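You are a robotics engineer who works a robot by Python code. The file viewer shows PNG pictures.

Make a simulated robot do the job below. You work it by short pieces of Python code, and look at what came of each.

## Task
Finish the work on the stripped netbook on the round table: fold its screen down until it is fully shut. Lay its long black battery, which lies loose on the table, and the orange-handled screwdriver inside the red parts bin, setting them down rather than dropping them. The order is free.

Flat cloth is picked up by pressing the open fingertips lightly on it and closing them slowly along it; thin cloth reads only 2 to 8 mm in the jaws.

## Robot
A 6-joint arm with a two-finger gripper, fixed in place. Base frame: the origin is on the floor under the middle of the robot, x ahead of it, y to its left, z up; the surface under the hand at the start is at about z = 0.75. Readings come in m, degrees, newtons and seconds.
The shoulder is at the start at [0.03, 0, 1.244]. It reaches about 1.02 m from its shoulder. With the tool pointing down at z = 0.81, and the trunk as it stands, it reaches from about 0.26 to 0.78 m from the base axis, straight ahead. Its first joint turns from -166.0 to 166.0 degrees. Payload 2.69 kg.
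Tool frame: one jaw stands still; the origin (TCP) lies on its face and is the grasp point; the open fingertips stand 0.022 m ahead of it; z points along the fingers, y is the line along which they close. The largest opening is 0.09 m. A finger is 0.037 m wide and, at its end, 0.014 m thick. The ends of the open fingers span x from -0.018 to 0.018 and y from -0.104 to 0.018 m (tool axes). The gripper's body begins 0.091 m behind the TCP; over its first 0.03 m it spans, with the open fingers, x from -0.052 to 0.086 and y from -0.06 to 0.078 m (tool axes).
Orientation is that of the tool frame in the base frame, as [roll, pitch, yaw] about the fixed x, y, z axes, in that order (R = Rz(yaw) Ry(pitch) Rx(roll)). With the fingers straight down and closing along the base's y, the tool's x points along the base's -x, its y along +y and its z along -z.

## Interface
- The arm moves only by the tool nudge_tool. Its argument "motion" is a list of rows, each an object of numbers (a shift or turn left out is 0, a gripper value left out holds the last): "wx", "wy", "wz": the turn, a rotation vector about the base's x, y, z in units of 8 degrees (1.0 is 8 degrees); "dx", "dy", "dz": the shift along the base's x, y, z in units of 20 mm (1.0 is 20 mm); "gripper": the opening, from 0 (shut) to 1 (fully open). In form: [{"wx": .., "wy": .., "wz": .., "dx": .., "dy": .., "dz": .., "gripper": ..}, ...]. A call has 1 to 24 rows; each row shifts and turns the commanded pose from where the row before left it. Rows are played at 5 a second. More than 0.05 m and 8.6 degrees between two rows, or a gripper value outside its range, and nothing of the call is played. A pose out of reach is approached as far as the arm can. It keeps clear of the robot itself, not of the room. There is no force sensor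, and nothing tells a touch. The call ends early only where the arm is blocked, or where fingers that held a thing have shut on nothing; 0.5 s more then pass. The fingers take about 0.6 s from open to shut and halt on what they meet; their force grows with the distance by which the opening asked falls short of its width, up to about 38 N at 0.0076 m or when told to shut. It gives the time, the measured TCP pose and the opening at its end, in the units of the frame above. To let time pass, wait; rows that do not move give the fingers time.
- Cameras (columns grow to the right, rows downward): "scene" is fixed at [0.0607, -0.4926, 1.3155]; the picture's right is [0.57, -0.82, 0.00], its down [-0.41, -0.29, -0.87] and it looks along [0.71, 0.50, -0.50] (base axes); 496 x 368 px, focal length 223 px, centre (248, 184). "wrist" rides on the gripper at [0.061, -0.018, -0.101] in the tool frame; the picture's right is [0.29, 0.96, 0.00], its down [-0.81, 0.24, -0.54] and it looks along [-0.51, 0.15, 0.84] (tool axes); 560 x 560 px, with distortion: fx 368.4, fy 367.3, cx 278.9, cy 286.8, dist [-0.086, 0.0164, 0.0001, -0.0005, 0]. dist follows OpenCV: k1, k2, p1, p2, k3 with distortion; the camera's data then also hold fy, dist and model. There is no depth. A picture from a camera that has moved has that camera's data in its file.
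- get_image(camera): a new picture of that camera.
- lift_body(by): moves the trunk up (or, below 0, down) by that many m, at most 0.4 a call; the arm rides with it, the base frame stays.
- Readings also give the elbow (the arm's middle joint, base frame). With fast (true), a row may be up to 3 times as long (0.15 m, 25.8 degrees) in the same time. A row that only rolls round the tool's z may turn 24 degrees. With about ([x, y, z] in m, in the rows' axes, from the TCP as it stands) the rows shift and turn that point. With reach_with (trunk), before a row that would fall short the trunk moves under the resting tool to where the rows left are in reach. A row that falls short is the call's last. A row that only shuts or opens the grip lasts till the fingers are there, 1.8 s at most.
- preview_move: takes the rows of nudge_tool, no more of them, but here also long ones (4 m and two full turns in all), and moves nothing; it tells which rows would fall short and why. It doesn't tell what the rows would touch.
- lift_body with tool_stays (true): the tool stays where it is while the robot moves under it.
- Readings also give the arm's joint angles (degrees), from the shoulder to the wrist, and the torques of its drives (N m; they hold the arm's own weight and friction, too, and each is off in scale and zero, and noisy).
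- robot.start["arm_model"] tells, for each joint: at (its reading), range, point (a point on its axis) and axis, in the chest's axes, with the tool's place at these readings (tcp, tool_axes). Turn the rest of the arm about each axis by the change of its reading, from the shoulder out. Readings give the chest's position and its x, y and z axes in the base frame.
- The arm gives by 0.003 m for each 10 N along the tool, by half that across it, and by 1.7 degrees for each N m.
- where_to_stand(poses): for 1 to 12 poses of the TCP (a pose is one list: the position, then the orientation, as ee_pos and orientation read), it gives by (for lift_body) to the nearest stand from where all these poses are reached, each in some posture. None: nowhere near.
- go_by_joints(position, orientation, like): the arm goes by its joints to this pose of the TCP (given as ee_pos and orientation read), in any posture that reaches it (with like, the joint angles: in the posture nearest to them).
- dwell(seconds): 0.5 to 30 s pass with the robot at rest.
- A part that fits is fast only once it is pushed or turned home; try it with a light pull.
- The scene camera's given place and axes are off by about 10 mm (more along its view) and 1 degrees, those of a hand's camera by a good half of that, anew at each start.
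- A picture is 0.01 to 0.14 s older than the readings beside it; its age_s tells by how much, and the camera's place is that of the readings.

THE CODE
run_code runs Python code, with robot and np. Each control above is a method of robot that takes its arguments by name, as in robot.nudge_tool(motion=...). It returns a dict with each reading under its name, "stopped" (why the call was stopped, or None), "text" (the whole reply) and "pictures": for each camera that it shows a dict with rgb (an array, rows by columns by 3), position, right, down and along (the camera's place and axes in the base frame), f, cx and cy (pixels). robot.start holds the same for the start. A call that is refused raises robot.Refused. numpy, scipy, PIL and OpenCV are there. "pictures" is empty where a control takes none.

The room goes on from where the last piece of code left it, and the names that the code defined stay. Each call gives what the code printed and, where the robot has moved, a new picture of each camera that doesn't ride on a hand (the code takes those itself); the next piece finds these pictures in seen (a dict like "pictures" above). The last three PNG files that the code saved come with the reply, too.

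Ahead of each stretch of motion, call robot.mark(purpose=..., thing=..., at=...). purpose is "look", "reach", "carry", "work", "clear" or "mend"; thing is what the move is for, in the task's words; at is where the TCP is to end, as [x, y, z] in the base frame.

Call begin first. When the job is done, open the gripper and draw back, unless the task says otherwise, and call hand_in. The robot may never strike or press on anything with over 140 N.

Request:
begin()

```text
The code runs in /workdir/runs/start0.
clock: 0.0
ee_pos: [0.5461, -0.1914, 1.1504]
orientation: [180.0, -0.2, 179.9]
grip_width: 0.0901
joint angles: [20.4, 27.7, 0.0, 99.3, 0.0, 52.9, -20.4]
joint torques: [1.12, -20.23, 0.21, -9.47, -0.5, 0.38, 0.13]
elbow: [0.2448, -0.0777, 1.5863]
trunk travel left (down, up): [-0.313, 0.227]
chest position: [0.0046, -0.0004, 1.2427]
chest axes: [[1.0, -0.0004, -0.0029], [0.0004, 1.0, 0.001], [0.0029, -0.001, 1.0]]
at 0 s; pictures: scene
```

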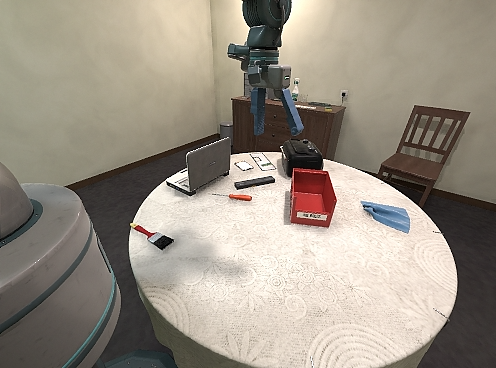

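```python
from PIL import Image
import cv2, json
print({k:v for k,v in robot.start.items() if k not in('pictures',)})
s=robot.get_image(camera='scene'); w=robot.get_image(camera='wrist')
print(s['text']); print(w['text'])
S0=s['pictures']['scene']; W0=w['pictures']['wrist']
print({k:v for k,v in S0.items() if k!='rgb'});print({k:v for k,v in W0.items() if k!='rgb'})
Image.fromarray(S0['rgb']).crop((120,110,420,270)).resize((1500,800),Image.LANCZOS).save('s.png')
Image.fromarray(W0['rgb']).resize((1120,1120),Image.LANCZOS).save('w.png')
```

```text
{'stopped': None, 'text': 'clock: 0.0\nee_pos: [0.5461, -0.1914, 1.1504]\norientation: [180.0, -0.2, 179.9]\ngrip_width: 0.0901\njoint angles: [20.4, 27.7, 0.0, 99.3, 0.0, 52.9, -20.4]\njoint torques: [1.12, -20.23, 0.21, -9.47, -0.5, 0.38, 0.13]\nelbow: [0.2448, -0.0777, 1.5863]\ntrunk travel left (down, up): [-0.313, 0.227]\nchest position: [0.0046, -0.0004, 1.2427]\nchest axes: [[1.0, -0.0004, -0.0029], [0.0004, 1.0, 0.001], [0.0029, -0.001, 1.0]]', 'clock': 0.0, 'ee_pos': [0.5461, -0.1914, 1.1504], 'orientation': [180.0, -0.2, 179.9], 'grip_width': 0.0901, 'joint angles': [20.4, 27.7, 0.0, 99.3, 0.0, 52.9, -20.4], 'joint torques': [1.12, -20.23, 0.21, -9.47, -0.5, 0.38, 0.13], 'elbow': [0.2448, -0.0777, 1.5863], 'trunk travel left (down, up)': [-0.313, 0.227], 'chest position': [0.0046, -0.0004, 1.2427], 'chest axes': [[1.0, -0.0004, -0.0029], [0.0004, 1.0, 0.001], [0.0029, -0.001, 1.0]], 'arm_model': {'at': [20.39, 27.72, 0.0, 99.25, 0.02, 52.92, -20.38], 'range': [[-164.0, 164.0], [-84.0, 118.0], [0.0, 0.0], [2.0, 147.0], [-164.0, 164.0], [-115.0, 115.0], [-172.0, 172.0]], 'point': [[0.0268, 0.001, -0.1724], [0.0263, 0.0012, 0.0008], [0.0791, -0.0184, 0.1086], [0.235, -0.0764, 0.3421], [0.3471, -0.1181, 0.302], [0.5382,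 -0.1891, 0.1495], [0.5385, -0.1892, 0.0795]], 'axis': [[0.0029, -0.001, -1.0], [0.3484, 0.9373, 0.0001], [0.0, 0.0, 0.0], [0.3484, 0.9373, 0.0001], [0.7506, -0.2789, -0.599], [0.3486, 0.9373, 0.0004], [0.0048, -0.0013, -1.0]], 'slides': [False, False, False, False, False, False, False], 'tcp': [0.5394, -0.1894, -0.0885], 'tool_axes': [[-1.0, 0.0004, -0.0048], [0.0004, 1.0, -0.0013], [0.0048, -0.0013, -1.0]]}}
taken
taken
{'position': array([ 0.0607, -0.4926,  1.3155]), 'right': array([ 0.5721, -0.8202,  0.    ]), 'down': array([-0.4109, -0.2866, -0.8655]), 'along': array([ 0.7099,  0.4951, -0.5009]), 'f': 222.6, 'cx': 248.0, 'cy': 184.0, 'age_s': 0.104}
{'position': array([ 0.4859, -0.21  ,  1.2523]), 'right': array([-0.2878,  0.9577,  0.0011]), 'down': array([0.8091, 0.2425, 0.5354]), 'along': array([ 0.5124,  0.1549, -0.8446]), 'f': 368.4, 'cx': 278.9, 'cy': 286.8, 'fy': 367.3, 'dist': array([-0.086 ,  0.0164,  0.0001, -0.0005,  0.    ]), 'model': 'radial', 'age_s': 0.037}
at 0 s; pictures: s.png, w.png
```

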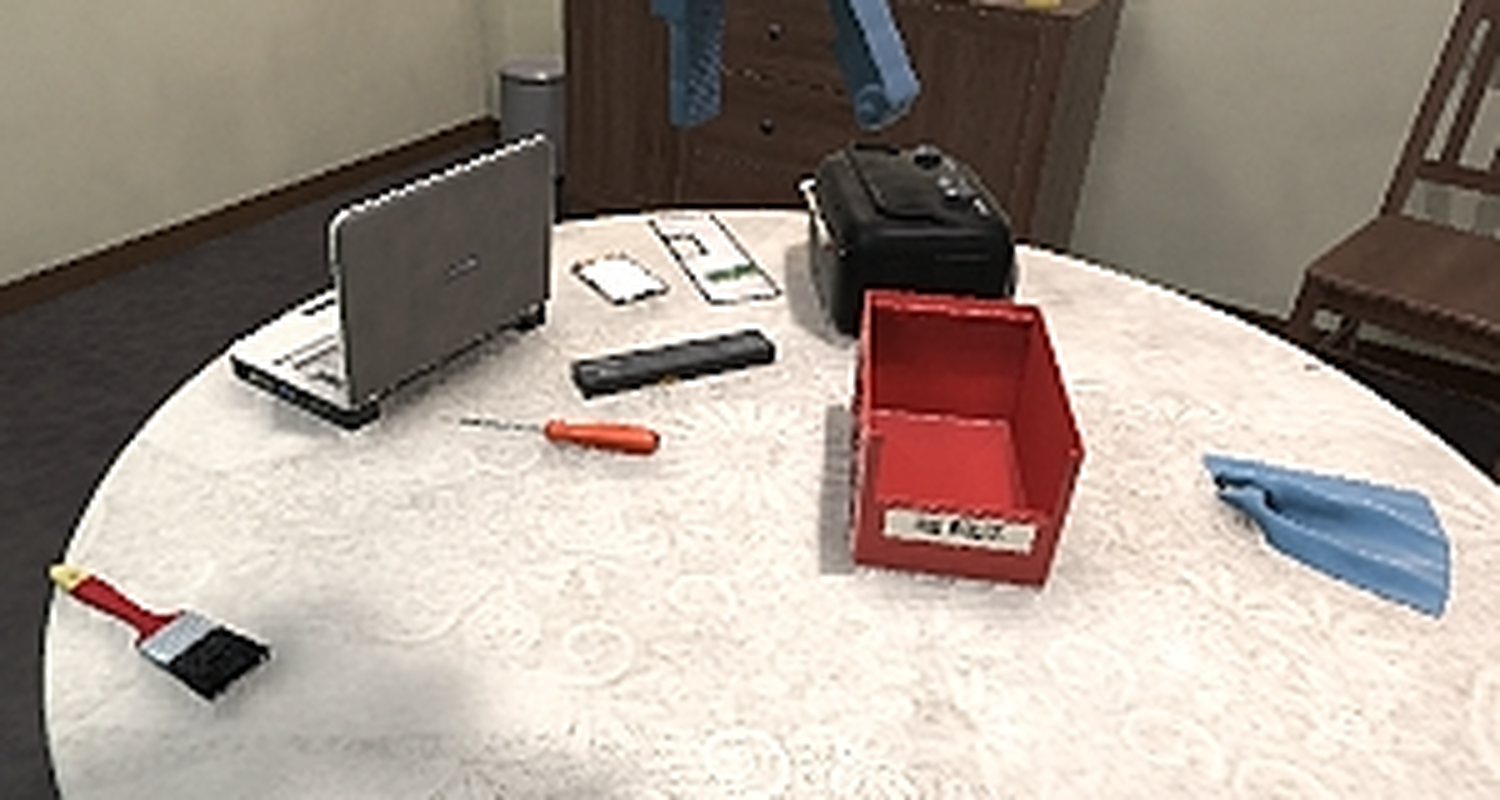

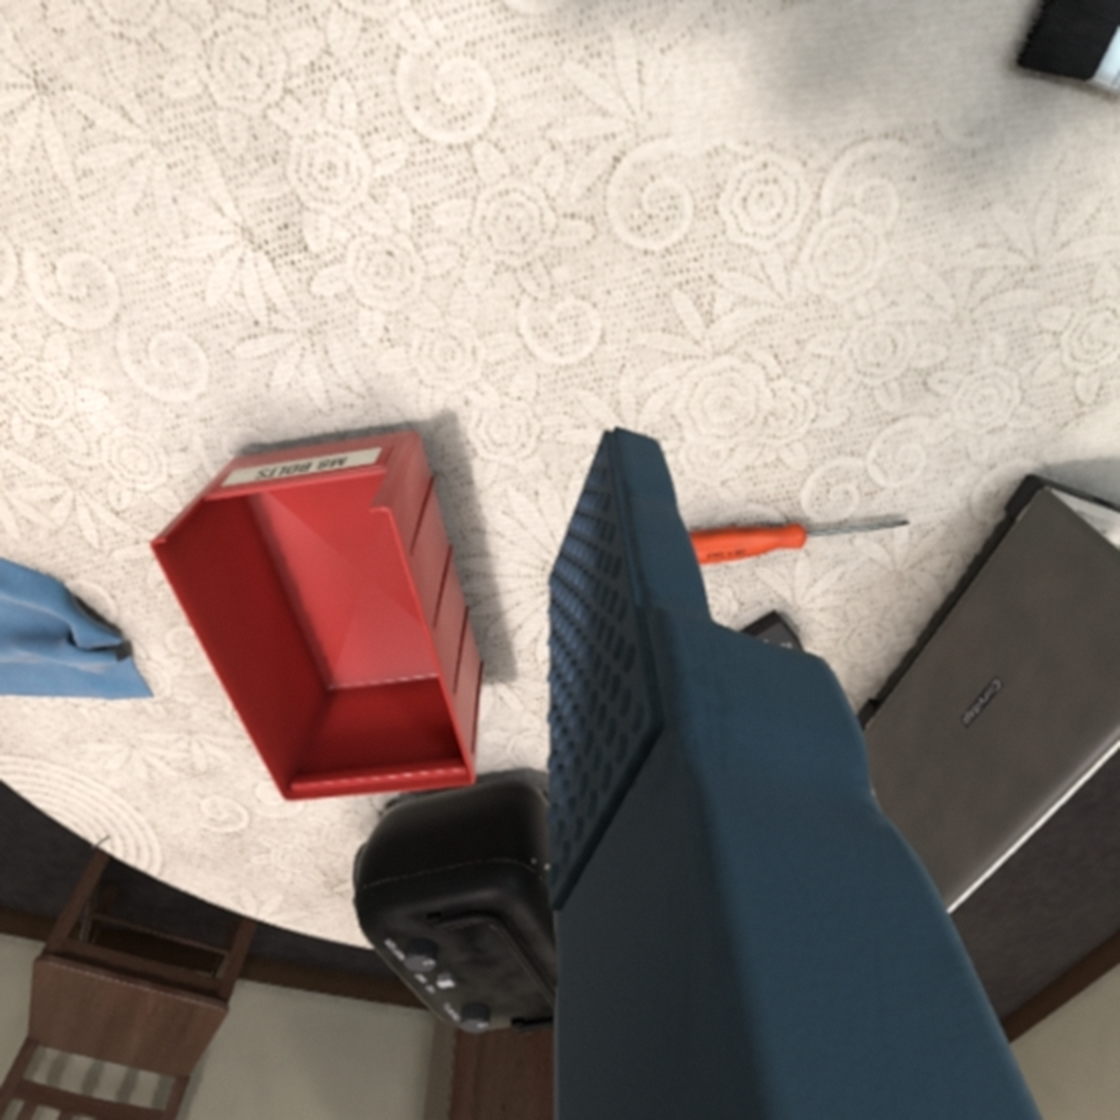

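```python
from scipy.spatial.transform import Rotation as Rot
from PIL import ImageDraw
def ray(c,u,v):
    if 'dist' in c:
        K=np.array([[c['f'],0,c['cx']],[0,c['fy'],c['cy']],[0,0,1.]])
        p=cv2.undistortPointsIter(np.array([[[u,v]]],float),K,np.array(c['dist']),None,None,(3,100,1e-9))[0,0]
    else: p=[(u-c['cx'])/c['f'],(v-c['cy'])/c['f']]
    d=p[0]*np.array(c['right'])+p[1]*np.array(c['down'])+np.array(c['along'])
    return np.array(c['position']),d/np.linalg.norm(d)
def onz(c,u,v,z=0.75):
    o,d=ray(c,u,v); return o+d*(z-o[2])/d[2]
def proj(c,P):
    P=np.atleast_2d(P)-np.array(c['position'])
    q=np.stack([P@c['right'],P@c['down'],P@c['along']],1)
    if 'dist' in c:
        K=np.array([[c['f'],0,c['cx']],[0,c['fy'],c['cy']],[0,0,1.]])
        return cv2.projectPoints(q,np.zeros(3),np.zeros(3),K,np.array(c['dist']))[0][:,0]
    return np.stack([q[:,0]/q[:,2]*c['f']+c['cx'],q[:,1]/q[:,2]*c['f']+c['cy']],1)
def tri(*obs):
    A=np.zeros((3,3));b=np.zeros(3);rs=[]
    for c,u,v in obs:
        o,d=ray(c,u,v);M=np.eye(3)-np.outer(d,d);A+=M;b+=M@o;rs.append((o,M))
    p=np.linalg.solve(A,b)
    return p.round(4),[round(float(np.linalg.norm(M@(p-o))),4) for o,M in rs]
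def crop(c,box,sc,name,step=10,pts=None,gain=None):
    rgb=c['rgb']
    if gain: rgb=(255*(rgb/255.)**gain).astype(np.uint8)
    im=Image.fromarray(rgb).crop(box).resize(((box[2]-box[0])*sc,(box[3]-box[1])*sc),Image.BICUBIC)
    d=ImageDraw.Draw(im)
    for u in range((box[0]//step+1)*step,box[2],step):
        x=(u-box[0]+.5)*sc; d.line([x,0,x,8],fill='blue'); d.text((x-8,10),str(u),fill='blue')
        for v in range((box[1]//step+1)*step,box[3],step):
            y=(v-box[1]+.5)*sc; d.ellipse([x-1,y-1,x+1,y+1],fill='cyan')
    for v in range((box[1]//step+1)*step,box[3],step):
        y=(v-box[1]+.5)*sc; d.line([0,y,8,y],fill='blue'); d.text((10,y-5),str(v),fill='blue')
    if pts is not None:
        for u,v in proj(c,pts):
            x=(u-box[0]+.5)*sc;y=(v-box[1]+.5)*sc; d.ellipse([x-3,y-3,x+3,y+3],outline='lime')
    im.save(name)
def avg(cam,n=6):
    ps=[robot.get_image(camera=cam)['pictures'][cam] for _ in range(n)]
    c=dict(ps[-1]); c['rgb']=np.mean([p['rgb'].astype(float) for p in ps],0).round().astype(np.uint8); return c
S0=avg('scene');W0=avg('wrist')
crop(S0,(155,125,285,215),10,'a.png')
crop(S0,(270,155,350,235),12,'b.png')
crop(W0,(60,195,260,415),5,'c.png')
```

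```text
at 0 s; pictures: a.png, b.png, c.png
```

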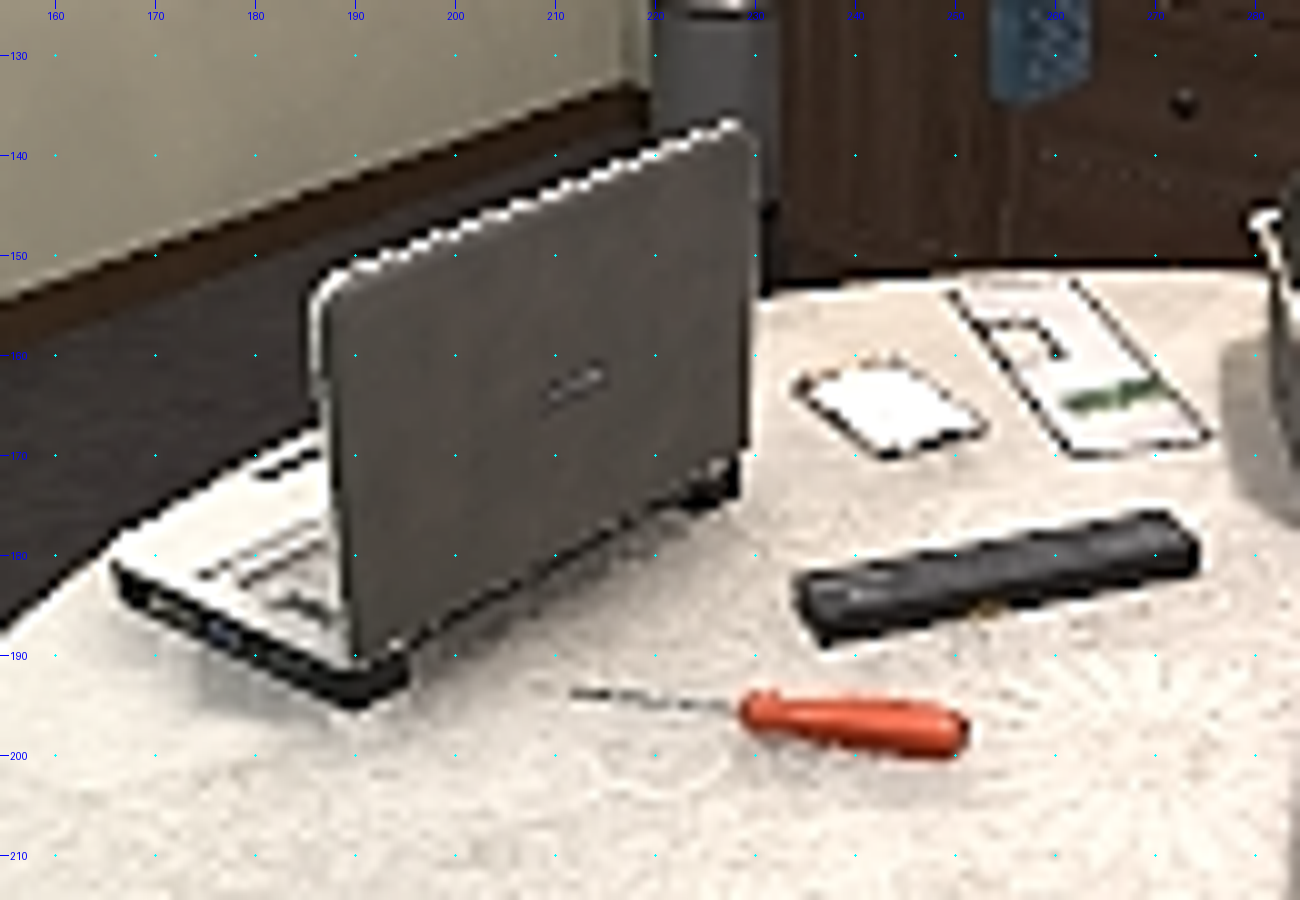

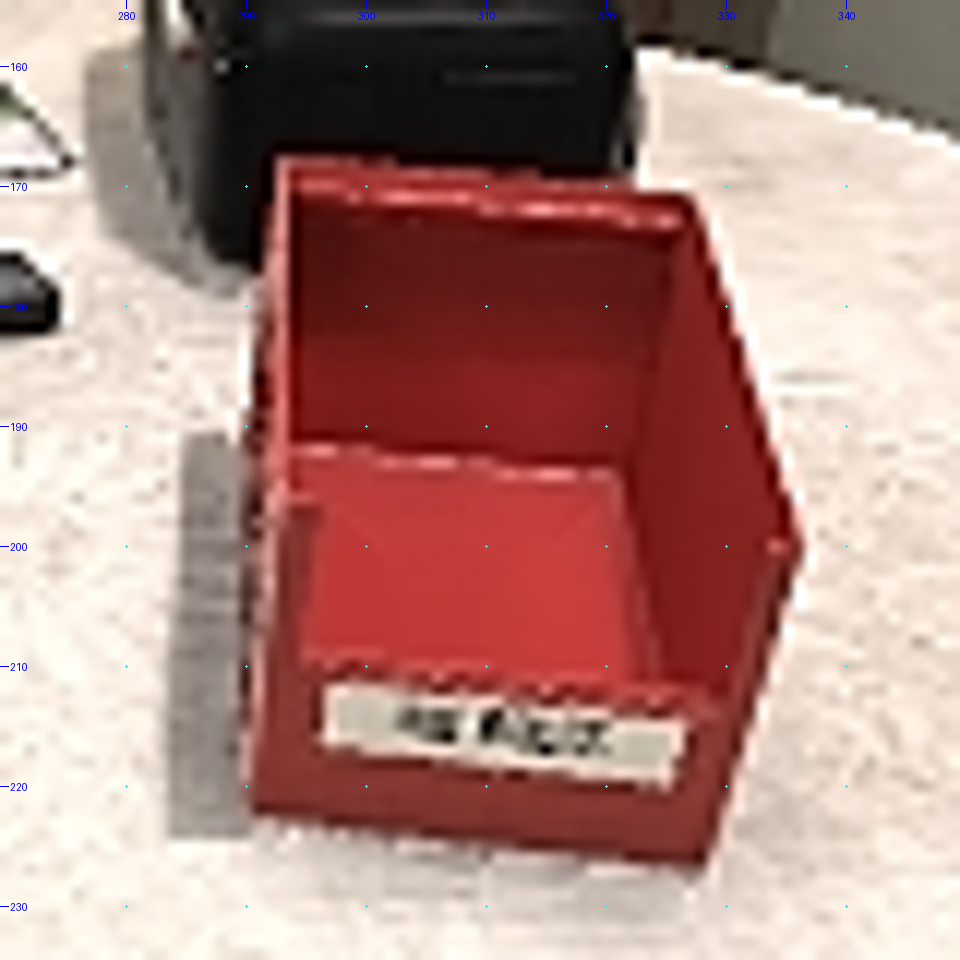

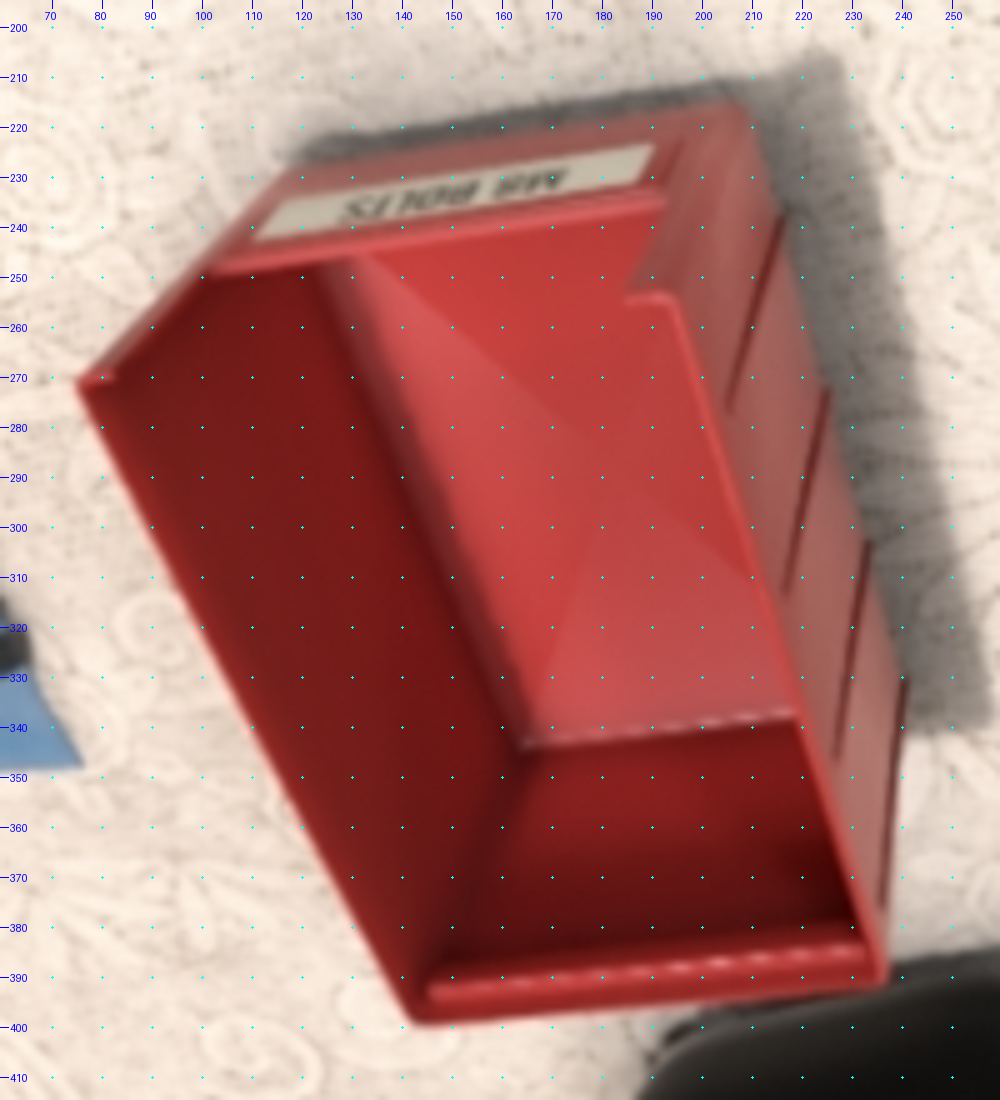

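```python
pairs={'bin top far L':((292.7,167.5),(237,391.5)),'bin top far R':((327.5,170.8),(142,400)),'bin top near R':((336.5,199.8),(75,271)),'bin top near L':((292.3,195.8),(194.5,253.5)),
'bin bot near L':((290.3,222),(208.5,215)),'bin bot near R':((328.3,227.2),(118,227.5)),'floor far R':((320.8,194.2),(164,343.5)),
'label tl':((296.5,211.3),(187.5,231)),'label bl':((296.3,216.3),(190.5,223)),'label br':((325.3,220.3),(116,234.5)),'label tr':((326.5,214.8),(110,242.5)),
'sd tip':((211.5,193.7),(453,261)),'sd neck':((228.4,195.4),(403,267.5))}
for k,(a,b) in pairs.items(): print(k,tri((S0,*a),(W0,*b)))
for k,a,z in [('bat',(233.7,182.5),.77),('bat',(237,189.3),.75),('bat',(274.5,182),.75),('bat',(271,175.4),.77),('sd end',(251.3,197.8),.763),('nb',(190,195.7),.75),('nb',(228.5,174),.75),('nb',(166.5,185),.75)]: print(k,onz(S0,*a,z))
crop(W0,(330,215,560,475),4,'a.png')
crop(S0,(220,20,320,145),8,'b.png',gain=0.6)
```

```text
bin top far L (array([ 0.8941, -0.1498,  0.8898]), [0.0001, 0.0001])
bin top far R (array([ 0.9636, -0.2818,  0.8831]), [0.0001, 0.0001])
bin top near R (array([ 0.7564, -0.3788,  0.8849]), [0.0002, 0.0002])
bin top near L (array([ 0.6915, -0.2448,  0.8865]), [0.0014, 0.0014])
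bin bot near L (array([ 0.6933, -0.2483,  0.7681]), [0.0011, 0.0011])
bin bot near R (array([ 0.7527, -0.3736,  0.7619]), [0.0003, 0.0003])
floor far R (array([ 0.9449, -0.2781,  0.772 ]), [0.0009, 0.0009])
label tl (array([ 0.6982, -0.2652,  0.823 ]), [0.0013, 0.0013])
label bl (array([ 0.6972, -0.2667,  0.8011]), [0.0006, 0.0006])
label br (array([ 0.7428, -0.3617,  0.7971]), [0.0022, 0.0022])
label tr (array([ 0.7435, -0.3611,  0.8213]), [0.0017, 0.0017])
sd tip (array([0.6523, 0.1127, 0.7831]), [0.0038, 0.0038])
sd neck (array([0.6843, 0.0438, 0.7836]), [0.0026, 0.0026])
bat [0.80547188 0.11312132 0.77      ]
bat [0.78922077 0.08081586 0.75      ]
bat [ 0.95712974 -0.0338547   0.75      ]
bat [ 9.76615521e-01 -8.21273544e-04  7.70000000e-01]
sd end [ 0.75103833 -0.02915185  0.763     ]
nb [0.61879674 0.22540713 0.75      ]
nb [0.89085307 0.21709292 0.75      ]
nb [0.6192592  0.39701954 0.75      ]
at 0 s; pictures: a.png, b.png
```

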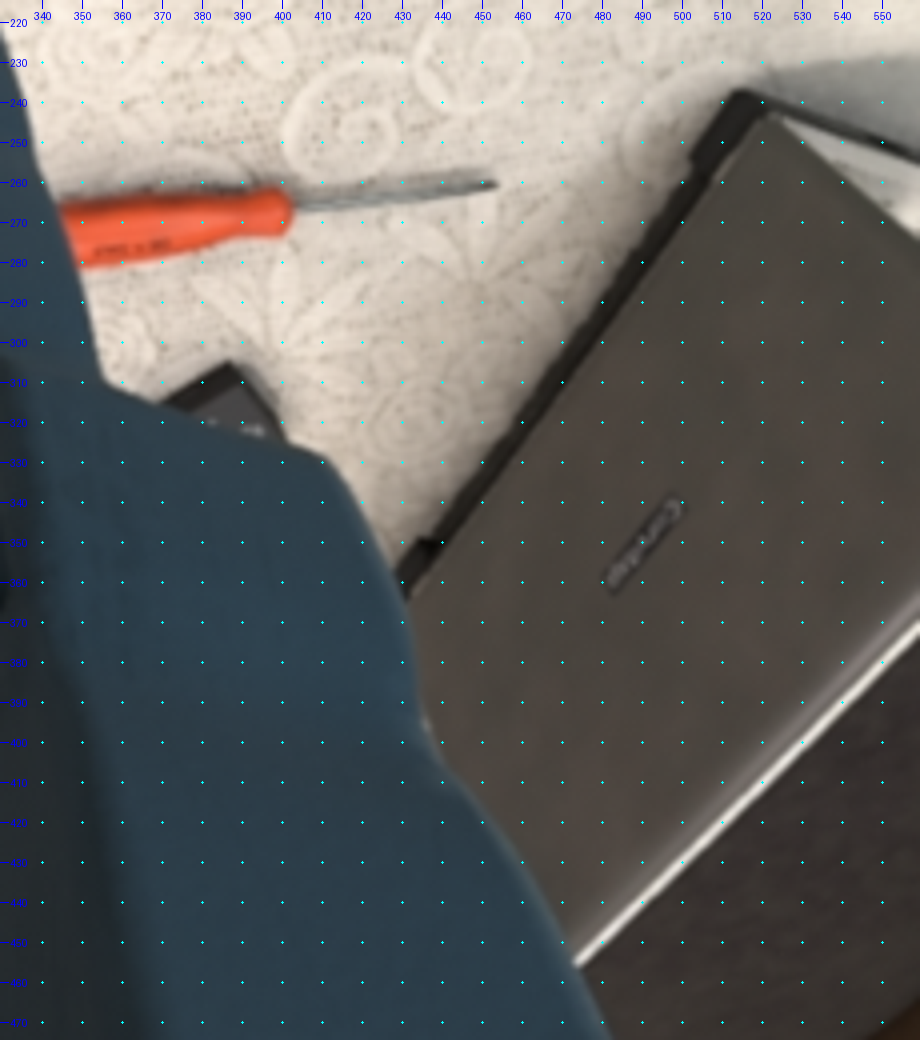

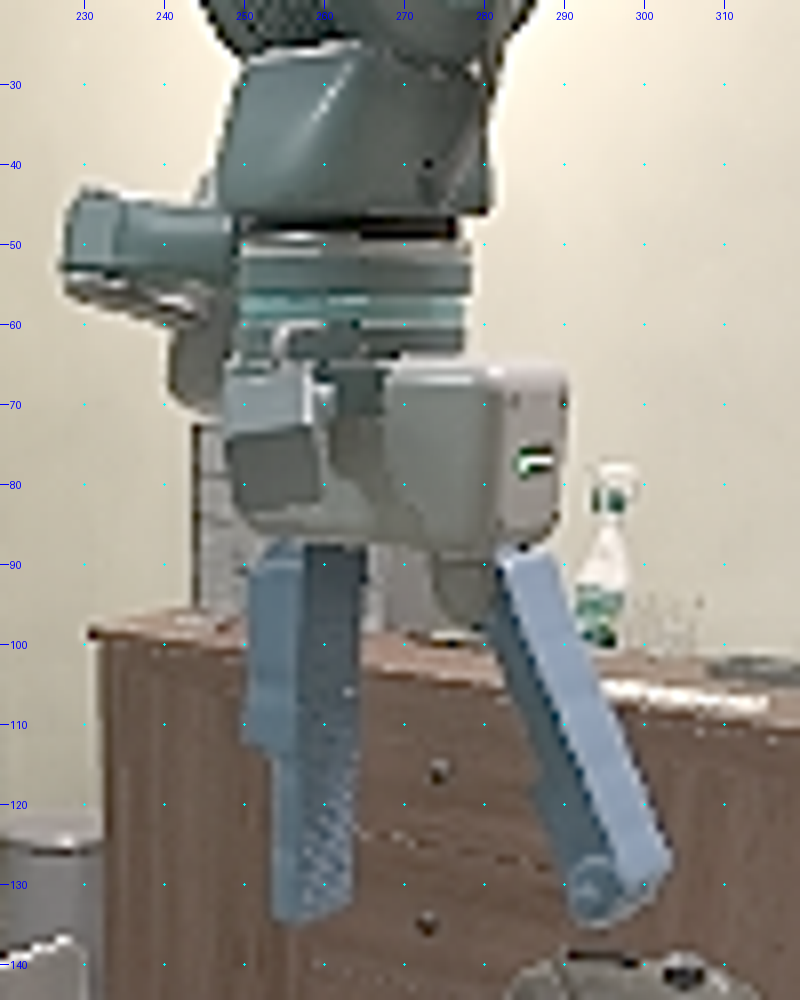

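```python
E=np.array([onz(S0,u,v)[:2] for u,v in [(129,240),(140,207),(160,184),(240,152.5),(270,151.3),(340,162),(400,190),(440,232),(457,280),(150,300),(200,350),(440,335)]])
A=np.c_[2*E,np.ones(len(E))];sol=np.linalg.lstsq(A,(E**2).sum(1),rcond=None)[0];print('table',sol[:2],np.sqrt(sol[2]+sol[:2]@sol[:2]))
for u,v in [(90,210),(100,240),(118,290),(120,320),(30,200)]:
    o,d=ray(S0,u,v); t=-(o[:2]@d[:2])/(d[:2]@d[:2]); p=o+t*d; print('body',p.round(3),np.hypot(*p[:2]))
def onplane(c,u,v,p0,n):
    o,d=ray(c,u,v); n=np.array(n,float); return o+d*((np.array(p0)-o)@n)/(d@n)
print('lid near top',onplane(S0,186,152.5,[.619,0,0],[1,0,0]),'near bottom',onplane(S0,190,190.5,[.619,0,0],[1,0,0]))
print('lid far top',onplane(S0,230,136,[.891,0,0],[1,0,0]),'far bottom',onplane(S0,229,169.5,[.891,0,0],[1,0,0]))
print('logo',tri((S0,212,163),(W0,490.5,351)),'corner',tri((S0,190,190.5),(W0,521.5,242.5)))
def Rtool(az,tilt,roll=0):
    # az: heading of -tool x (deg) ; tilt: fingers lean outward along az
    R0=np.diag([-1.,1,-1])
    return Rot.from_euler('z',az,degrees=True).as_matrix()@Rot.from_euler('y',-tilt,degrees=True).as_matrix()@R0@Rot.from_euler('z',roll,degrees=True).as_matrix()
def eul(R): return Rot.from_matrix(R).as_euler('xyz',degrees=True)
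def pose(p,R): return [float(x) for x in list(p)+list(eul(R))]
for t in (0,10,20,30):
  for nm,p,az in [('bat mid',[.885,.04,.78],-34),('bat near',[.84,.07,.78],-34),('bin mid',[.83,-.265,.785],25),('bin near',[.785,-.285,.785],25),('lid',[.73,.37,.8],25)]:
    r=robot.where_to_stand(poses=[pose(p,Rtool(az,t))]); print(t,nm,r['text'])
R=Rot.from_euler('xyz',robot.start['orientation'],degrees=True).as_matrix();p=np.array(robot.start['ee_pos'])
pts=[[x,y,z] for x in(-.052,.086) for y in(-.06,.078) for z in(-.091,-.121)]+[[x,y,.022] for x in(-.018,.018) for y in (0,.014,-.09,-.104)]+[[.061,-.018,-.101]]
crop(S0,(220,20,320,145),8,'b.png',gain=0.6,pts=np.array(pts)@R.T+p)
print(np.c_[pts,proj(S0,np.array(pts)@R.T+p)].round(3))
```

```text
table [ 0.80508886 -0.14309268] 0.6095995600289565
body [ 0.171 -0.042  1.056] 0.1762198258329243
body [ 0.167 -0.039  0.979] 0.17114326989539294
body [ 0.159 -0.034  0.816] 0.16290452734499528
body [ 0.138 -0.023  0.704] 0.13965520884486718
body [ 0.106 -0.01   1.103] 0.10652695537686348
lid near top [0.619      0.20823528 0.96841036] near bottom [0.619      0.21991715 0.78025475]
lid far top [0.891      0.19529387 0.96862005] far bottom [0.891      0.21209025 0.77890761]
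logo (array([0.7192, 0.1611, 0.8941]), [0.0029, 0.0029]) corner (array([0.5885, 0.1752, 0.809 ]), [0.0045, 0.0045])
0 bat mid by: None
0 bat near by: None
0 bin mid by: None
0 bin near by: None
0 lid by: None
10 bat mid by: None
10 bat near by: None
10 bin mid by: None
10 bin near by: None
10 lid by: None
20 bat mid by: None
20 bat near by: None
20 bin mid by: None
20 bin near by: None
20 lid by: -0.2
30 bat mid by: None
30 bat near by: -0.2
30 bin mid by: None
30 bin near by: -0.2
30 lid by: -0.2
[[-5.20000e-02 -6.00000e-02 -9.10000e-02  2.93415e+02  9.06490e+01]
 [-5.20000e-02 -6.00000e-02 -1.21000e-01  2.94738e+02  7.69180e+01]
 [-5.20000e-02  7.80000e-02 -9.10000e-02  2.46812e+02  8.66410e+01]
 [-5.20000e-02  7.80000e-02 -1.21000e-01  2.46804e+02  7.43980e+01]
 [ 8.60000e-02 -6.00000e-02 -9.10000e-02  2.63508e+02  9.82780e+01]
 [ 8.60000e-02 -6.00000e-02 -1.21000e-01  2.64085e+02  8.16470e+01]
 [ 8.60000e-02  7.80000e-02 -9.10000e-02  2.11945e+02  9.24690e+01]
 [ 8.60000e-02  7.80000e-02 -1.21000e-01  2.10880e+02  7.79700e+01]
 [-1.80000e-02  0.00000e+00  2.20000e-02  2.63182e+02  1.35360e+02]
 [-1.80000e-02  1.40000e-02  2.20000e-02  2.58803e+02  1.34442e+02]
 [-1.80000e-02 -9.00000e-02  2.20000e-02  2.93947e+02  1.41811e+02]
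 [-1.80000e-02 -1.04000e-01  2.20000e-02  2.99183e+02  1.42909e+02]
 [ 1.80000e-02  0.00000e+00  2.20000e-02  2.55859e+02  1.38876e+02]
 [ 1.80000e-02  1.40000e-02  2.20000e-02  2.51375e+02  1.37875e+02]
 [ 1.80000e-02 -9.00000e-02  2.20000e-02  2.87492e+02  1.45934e+02]
 [ 1.80000e-02 -1.04000e-01  2.20000e-02  2.92899e+02  1.47141e+02]
 [ 6.10000e-02 -1.80000e-02 -1.01000e-01  2.52988e+02  8.98350e+01]]
at 0 s; pictures: scene, b.png
```

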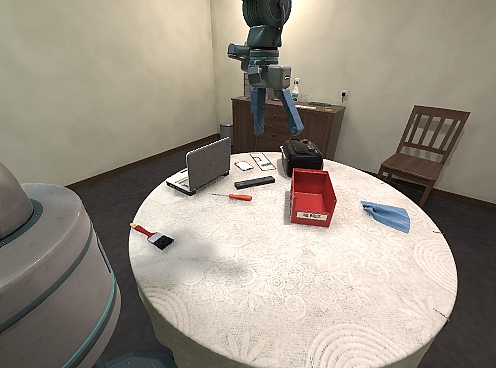

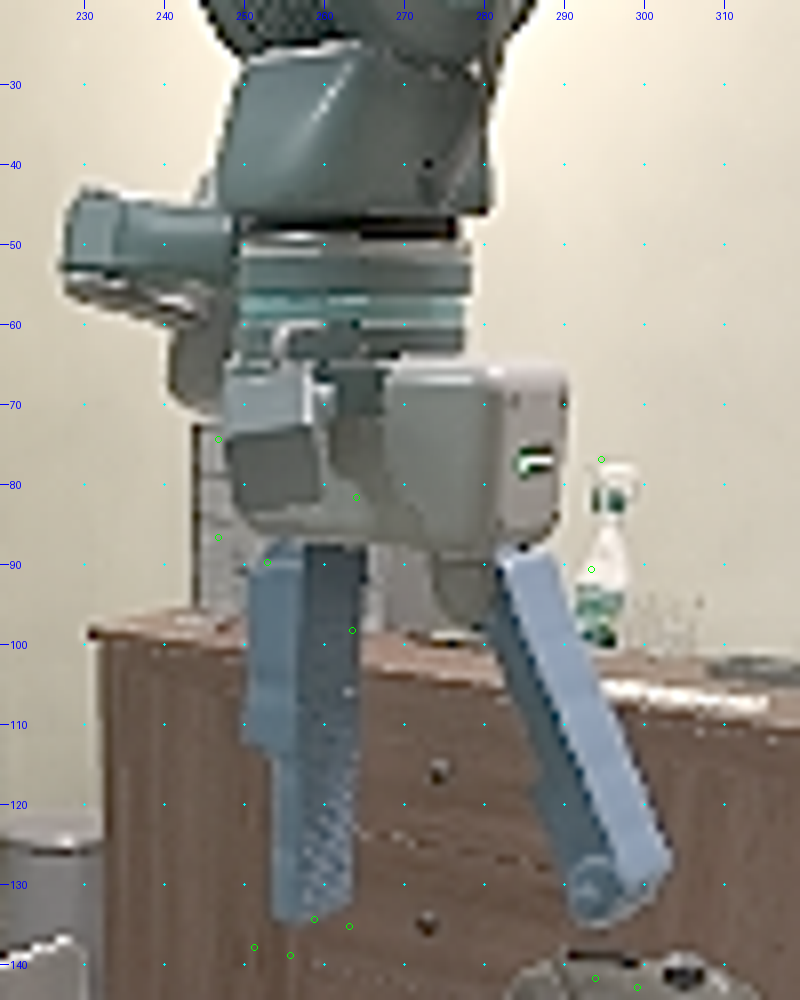

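```python
from scipy.optimize import least_squares
def adj(c,x):
    # x: shift (camera axes), rotvec (camera axes)
    M=np.stack([c['right'],c['down'],c['along']],1); U,_,Vt=np.linalg.svd(M); M=U@Vt
    M2=M@Rot.from_rotvec(x[3:6]).as_matrix(); d=dict(c)
    d['position']=np.array(c['position'])+M@x[:3]; d['right'],d['down'],d['along']=M2.T; return d
pairs['logo']=((212,163),(490.5,351)); pairs['nbc']=((190,190.5),(521.5,242.5)); pairs['batc']=((237,189.3),(387,304.5)); pairs['nbfoot']=((190,195.7),(514,236.5))
pairs['brush']=((162.7,250),(509,33))
ontable={'bin bot near L':0,'bin bot near R':0,'sd tip':.004,'batc':0,'floor far R':.004,'sd neck':.009}
tipP=np.array([[-.018,0,.022],[.018,0,.022],[.018,.012,.022]])@R.T+p; tipU=np.array([[263.5,132],[257,135],[253.5,134.5]])
def res(x):
    s=adj(S0,x[:6]);w=adj(W0,x[6:12]);r=[]
    for k,(a,b) in pairs.items():
        o1,d1=ray(s,*a);o2,d2=ray(w,*b);n=np.cross(d1,d2);n/=np.linalg.norm(n)
        r.append((o2-o1)@n/.003)
        if k in ontable:
            t=np.linalg.lstsq(np.c_[d1,-d2],o2-o1,rcond=None)[0]; r.append(((o2+t[1]*d2)[2]-ontable[k]-x[12])/.004)
    r+=list((proj(s,tipP)-tipU).ravel()/1.)
    r+=list(x[:3]/.008)+list(x[3:6]/.012)+list(x[6:9]/.004)+list(x[9:12]/.007)+[(x[12]-.75)/.005]
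    return np.array(r)
x0=np.zeros(13);x0[12]=.75
o=least_squares(res,x0,loss='soft_l1');X=o.x;print(X.round(4),o.fun.round(1))
Sa=adj(S0,X[:6]);Wa=adj(W0,X[6:12])
for k,(a,b) in pairs.items(): print(k,tri((Sa,*a),(Wa,*b)))
for k,a,z in [('bat',(233.7,182.5),.77),('bat',(237,189.3),.75),('bat',(274.5,182),.75),('bat',(271,175.4),.77),('sd end',(251.3,197.8),.763),('nb',(190,195.7),.755),('nb',(228.5,174),.755),('nb',(166.5,185),.755)]: print(k,onz(Sa,*a,z))
```

```text
[-8.000e-04  7.600e-03 -2.100e-03 -4.100e-03  3.000e-04 -1.380e-02
  2.000e-03 -3.000e-04  9.000e-04  4.000e-03  1.700e-03  2.600e-03
  7.517e-01] [-0.3 -0.2  0.2 -0.6  0.4  0.2  1.3 -0.7 -0.1  0.8 -0.2  0.5 -0.6 -0.4
 -0.1  0.7  0.2 -0.2  0.1  0.1  0.5 -0.4  0.4 -3.6  0.6 -0.  -0.3  0.3
 -0.6 -0.1 -0.1  1.  -0.3 -0.3  0.  -1.1  0.5 -0.1  0.2  0.6  0.2  0.4
  0.3]
bin top far L (array([ 0.9057, -0.1454,  0.8745]), [0.0004, 0.0004])
bin top far R (array([ 0.9702, -0.2811,  0.8728]), [0.0003, 0.0003])
bin top near R (array([ 0.76  , -0.3804,  0.8751]), [0.0003, 0.0003])
bin top near L (array([ 0.6964, -0.2441,  0.8728]), [0.0009, 0.0009])
bin bot near L (array([ 0.6976, -0.2483,  0.7527]), [0.0006, 0.0006])
bin bot near R (array([ 0.7564, -0.3758,  0.7499]), [0.0019, 0.0019])
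floor far R (array([ 0.9526, -0.2779,  0.7588]), [0.0002, 0.0002])
label tl (array([ 0.7026, -0.2653,  0.809 ]), [0.0002, 0.0002])
label bl (array([ 0.7014, -0.2669,  0.7867]), [0.0007, 0.0007])
label br (array([ 0.7467, -0.3637,  0.7852]), [0.001, 0.001])
label tr (array([ 0.7473, -0.3629,  0.8098]), [0.0006, 0.0006])
sd tip (array([0.6598, 0.1274, 0.7585]), [0.0002, 0.0002])
sd neck (array([0.6927, 0.0556, 0.7599]), [0.0002, 0.0002])
logo (array([0.7334, 0.1836, 0.8691]), [0.0002, 0.0002])
nbc (array([0.5933, 0.1918, 0.7854]), [0.0001, 0.0001])
batc (array([0.7693, 0.0669, 0.75  ]), [0.0008, 0.0008])
nbfoot (array([0.5959, 0.2009, 0.7533]), [0.0006, 0.0006])
brush (array([0.3528, 0.0772, 0.6928]), [0.0054, 0.0054])
bat [0.78436793 0.09744391 0.77      ]
bat [0.76961181 0.06611657 0.75      ]
bat [ 0.93839474 -0.04384925  0.75      ]
bat [ 0.95628837 -0.01146892  0.77      ]
sd end [ 0.73397053 -0.04120155  0.763     ]
nb [0.59414126 0.19788417 0.755     ]
nb [0.85944651 0.19284822 0.755     ]
nb [0.59151591 0.3611208  0.755     ]
at 0 s; pictures: none, as the robot has not moved
```

```python
E=np.array([onz(Sa,u,v)[:2] for u,v in [(129,240),(140,207),(160,184),(240,152.5),(270,151.3),(340,162),(400,190),(440,232),(457,280),(150,300),(200,350),(440,335)]])
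A=np.c_[2*E,np.ones(len(E))];sol=np.linalg.lstsq(A,(E**2).sum(1),rcond=None)[0];TC=sol[:2];TR=np.sqrt(sol[2]+sol[:2]@sol[:2]);print('table',TC,TR,np.hypot(*TC)-TR, np.hypot(*(E-TC).T).round(3), np.hypot(*E.T).round(3))
th=np.radians(np.arange(-180,180,6))
pts=np.concatenate([np.c_[r*np.cos(th),r*np.sin(th),np.full(len(th),z)] for r,z in [(.17,1.05),(.17,.95),(.17,.75)]]+[np.c_[TC[0]+TR*np.cos(th),TC[1]+TR*np.sin(th),np.full(len(th),.75)]])
crop(Sa,(0,140,260,368),4,'a.png',step=20,pts=pts,gain=.6)
```

```text
table [ 0.79147144 -0.15905795] 0.6014150109245453 0.2058807663906591 [0.6   0.598 0.599 0.606 0.6   0.605 0.605 0.592 0.598 0.598 0.611 0.606] [0.327 0.517 0.709 1.193 1.296 1.412 1.359 1.214 1.066 0.216 0.338 0.891]
at 0 s; pictures: a.png
```

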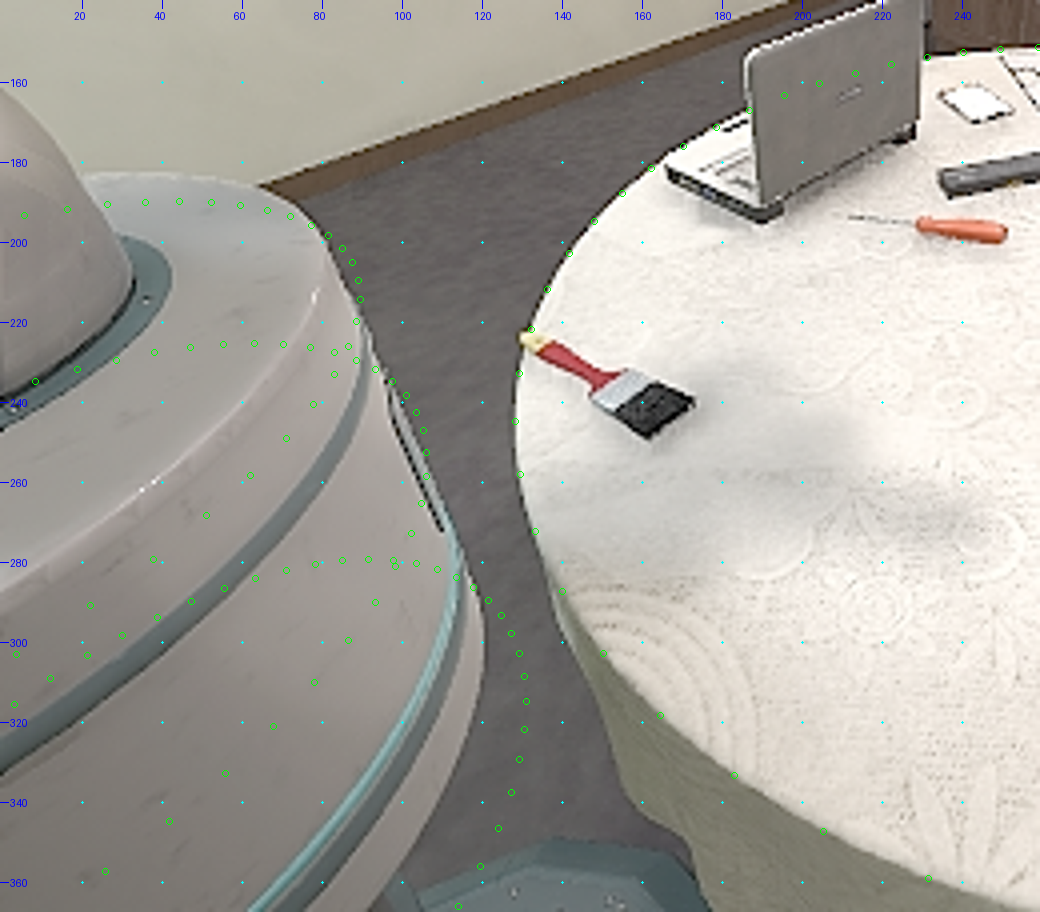

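```python
robot.mark(purpose='reach',thing='netbook screen',at=[0.71,0.13,0.96])
r=robot.lift_body(by=-0.2);print(r['text']);last=r
W1=avg('wrist');S1=avg('scene');print(S1['position'])
crop(W1,(0,0,560,560),2,'a.png',step=20)
crop(S1,(215,110,315,235),8,'b.png',gain=0.7)
```

```text
clock: 3.0
ee_pos: [0.5475, -0.1904, 0.9526]
orientation: [179.9, -0.2, 179.8]
grip_width: 0.0901
joint angles: [20.4, 27.7, 0.0, 99.1, 0.1, 53.2, -20.3]
joint torques: [0.63, -19.69, 0.2, -9.36, -0.6, 0.29, 0.12]
elbow: [0.2393, -0.0767, 1.3851]
trunk travel left (down, up): [-0.113, 0.427]
chest position: [0.0028, -0.001, 1.0435]
chest axes: [[1.0, 0.0, -0.0029], [0.0, 1.0, 0.0009], [0.0029, -0.0009, 1.0]]
[ 0.0607 -0.4926  1.3155]
at 3 s; pictures: scene, a.png, b.png
```

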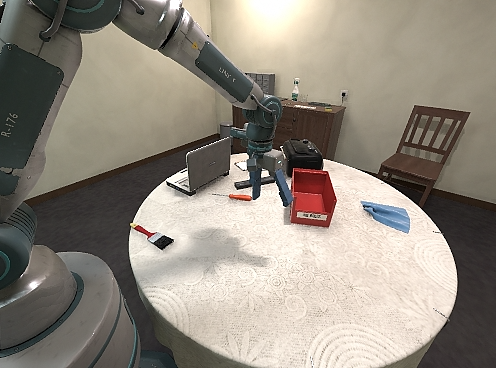

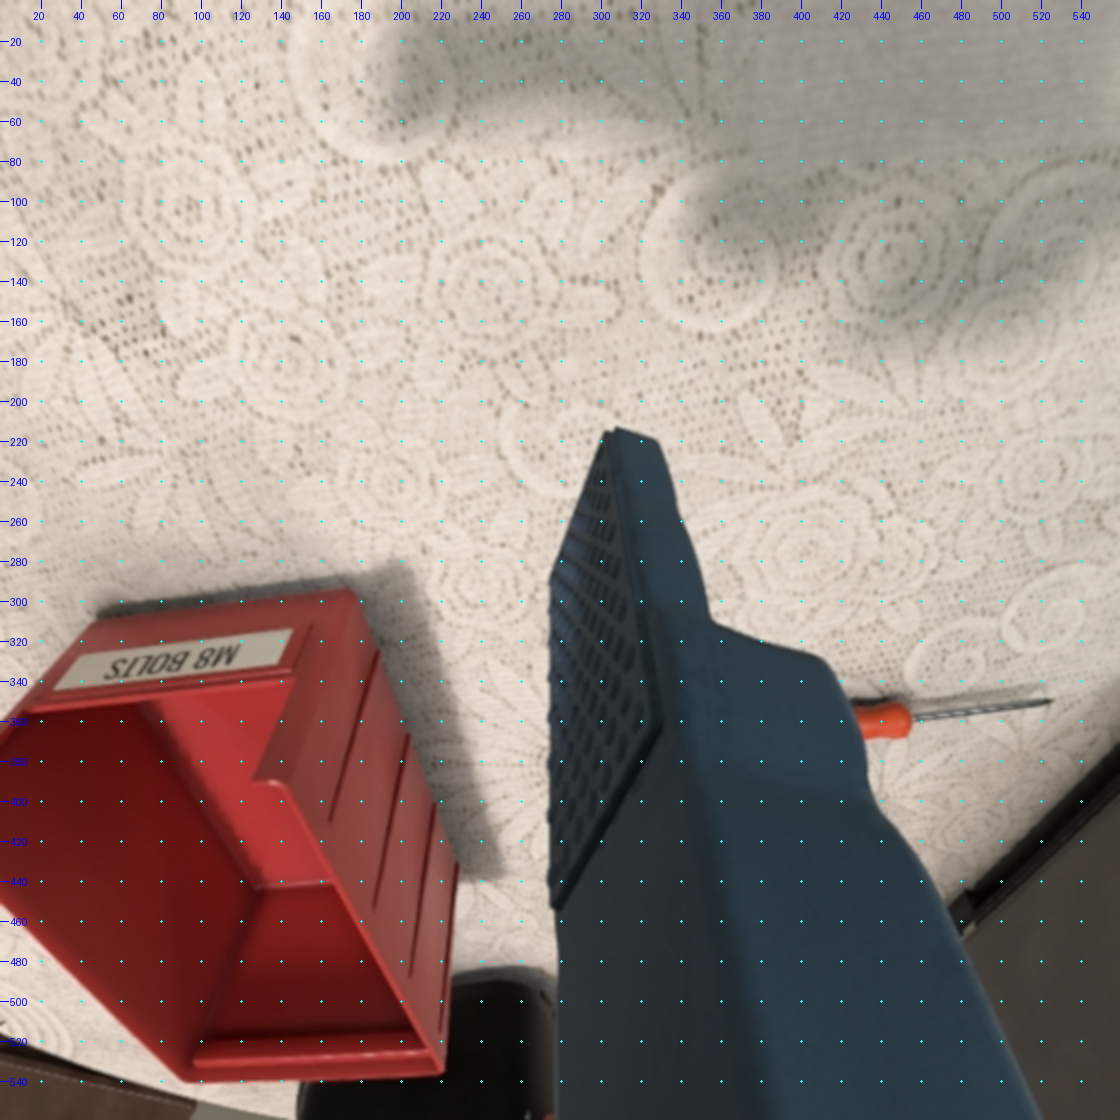

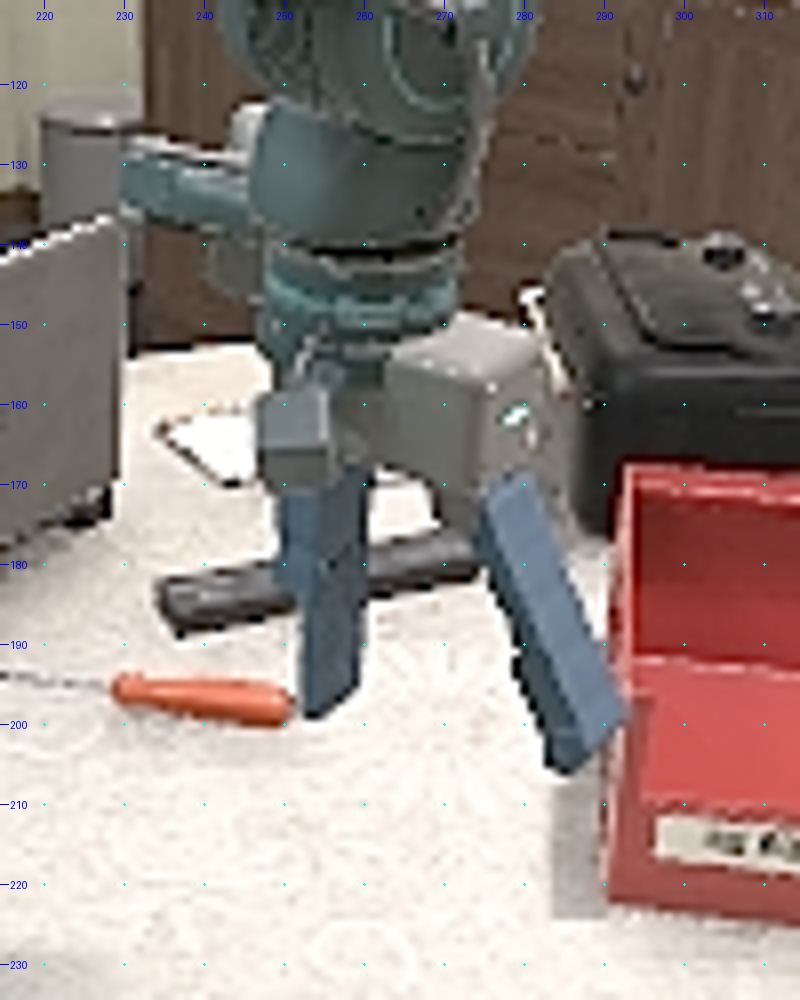

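```python
from scipy.spatial.transform import Slerp
def cur(r=None):
    r=r or last
    return np.array(r['ee_pos']),Rot.from_euler('xyz',r['orientation'],degrees=True).as_matrix()
def RT(az,fwd=0,side=0):
    # az heading of -tool x; fwd: tips lean along az; side: tips lean to the left of az (tool +y)
    return (Rot.from_euler('z',az,degrees=True)*Rot.from_euler('x',side,degrees=True)*Rot.from_euler('y',-fwd,degrees=True)).as_matrix()@np.diag([-1.,1,-1])
def rows_from(ps,start=None):
    p,R=start or cur(); rows=[]
    for q in ps:
        d=(np.array(q[0])-p)/.02; w=np.degrees(Rot.from_matrix(q[1]@R.T).as_rotvec())/8
        row=dict(dx=d[0],dy=d[1],dz=d[2],wx=w[0],wy=w[1],wz=w[2])
        if len(q)>2 and q[2] is not None: row['gripper']=q[2]
        rows.append({k:round(float(v),5) for k,v in row.items()}); p,R=np.array(q[0]),q[1]
    return rows
def line(p1,R1,g0=None,g1=None,step=.03,ang=6,start=None,ctrl=None,ease=.5):
    p0,R0=start or cur(); P=[p0]+[np.array(c,float) for c in (ctrl or [])]+[np.array(p1,float)]
    def bez(t):
        Q=P
        while len(Q)>1: Q=[a*(1-t)+b*t for a,b in zip(Q,Q[1:])]
        return Q[0]
    ts=np.linspace(0,1,200);B=np.array([bez(t) for t in ts]);L=np.r_[0,np.cumsum(np.linalg.norm(np.diff(B,axis=0),axis=1))]
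    a=np.degrees(Rot.from_matrix(R1@R0.T).magnitude()); n=int(max(1,np.ceil(L[-1]/step),np.ceil(a/ang)))
    sl=Slerp([0,1],Rot.from_matrix([R0,R1]));out=[]
    for i in range(1,n+1):
        s=i/n; s=(1-ease)*s+ease*(3*s*s-2*s**3); s=min(s,1)
        out.append((bez(np.interp(s*L[-1],L,ts)),sl(s).as_matrix(),None if g1 is None else g0+(g1-g0)*s))
    return out
def go(ps,**k):
    global last
    r=robot.nudge_tool(motion=rows_from(ps),**k); last=r; print(r['text']); 
    print('err mm',((cur()[0]-ps[-1][0])*1000).round(1),'deg',np.degrees(Rot.from_matrix(cur()[1]@ps[-1][1].T).as_rotvec()).round(2)); return r
def pv(ps): print(robot.preview_move(motion=rows_from(ps))['text'])
for nm,p_,R_ in [('pre',[.715,.12,.95],RT(0,12,15)),('end',[.72,.35,.81],RT(0,12,15)),('bat12',[.82,.055,.78],RT(-33,12)),('bat16',[.82,.055,.78],RT(-33,16)),('bin12',[.788,-.284,.785],RT(25,12)),('bin16',[.788,-.284,.785],RT(25,16)),('bin20',[.80,-.28,.785],RT(25,20)),('binmid27',[.825,-.245,.785],RT(25,25)),('batmid',[.87,.045,.78],RT(-33,25)),('sd',[.789,-.311,.785],RT(25,8,-12))]:
    print(nm,np.linalg.norm(np.array(p_)-.238*R_[:,2]-[.029,0,1.044]).round(3));pv([(p_,R_)])
```

```text
pre 0.653
every row is in reach
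end 0.704
every row is in reach
bat12 0.755
every row is in reach
bat16 0.742
every row is in reach
bin12 0.777
every row is in reach
bin16 0.766
every row is in reach
bin20 0.766
every row is in reach
binmid27 0.762
every row is in reach
batmid 0.765
every row is in reach
sd 0.763
every row is in reach
at 3 s; pictures: scene
```

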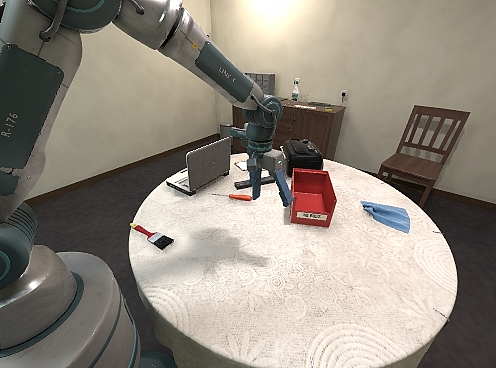

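```python
views=[(W0,robot.start),(W1,last)]
go(line([.72,.10,.95],RT(0,10,10),1,.67,step=.03))
W2=avg('wrist');S2=avg('scene');views.append((W2,last));r2=last
crop(W2,(0,0,560,560),2,'a.png',step=20)
crop(S2,(160,80,290,210),8,'b.png',gain=0.7)
```

```text
clock: 5.8
ee_pos: [0.7192, 0.0996, 0.9479]
orientation: [170.0, 10.0, 178.6]
grip_width: 0.0618
joint angles: [-5.3, 41.1, 0.0, 77.0, 11.3, 51.1, -0.4]
joint torques: [1.3, -25.73, 0.11, -10.45, -0.32, -0.01, 0.0]
elbow: [0.3237, 0.0261, 1.322]
joints allow a turn about the tool's z of: [170.0, -170.0]
trunk travel left (down, up): [-0.113, 0.427]
chest position: [0.0036, 0.0005, 1.0441]
chest axes: [[1.0, 0.0, -0.0038], [0.0, 1.0, -0.0004], [0.0038, 0.0004, 1.0]]
err mm [-0.8 -0.4 -2.1] deg [-0.15 -0.15  0.33]
at 6 s; pictures: scene, a.png, b.png
```

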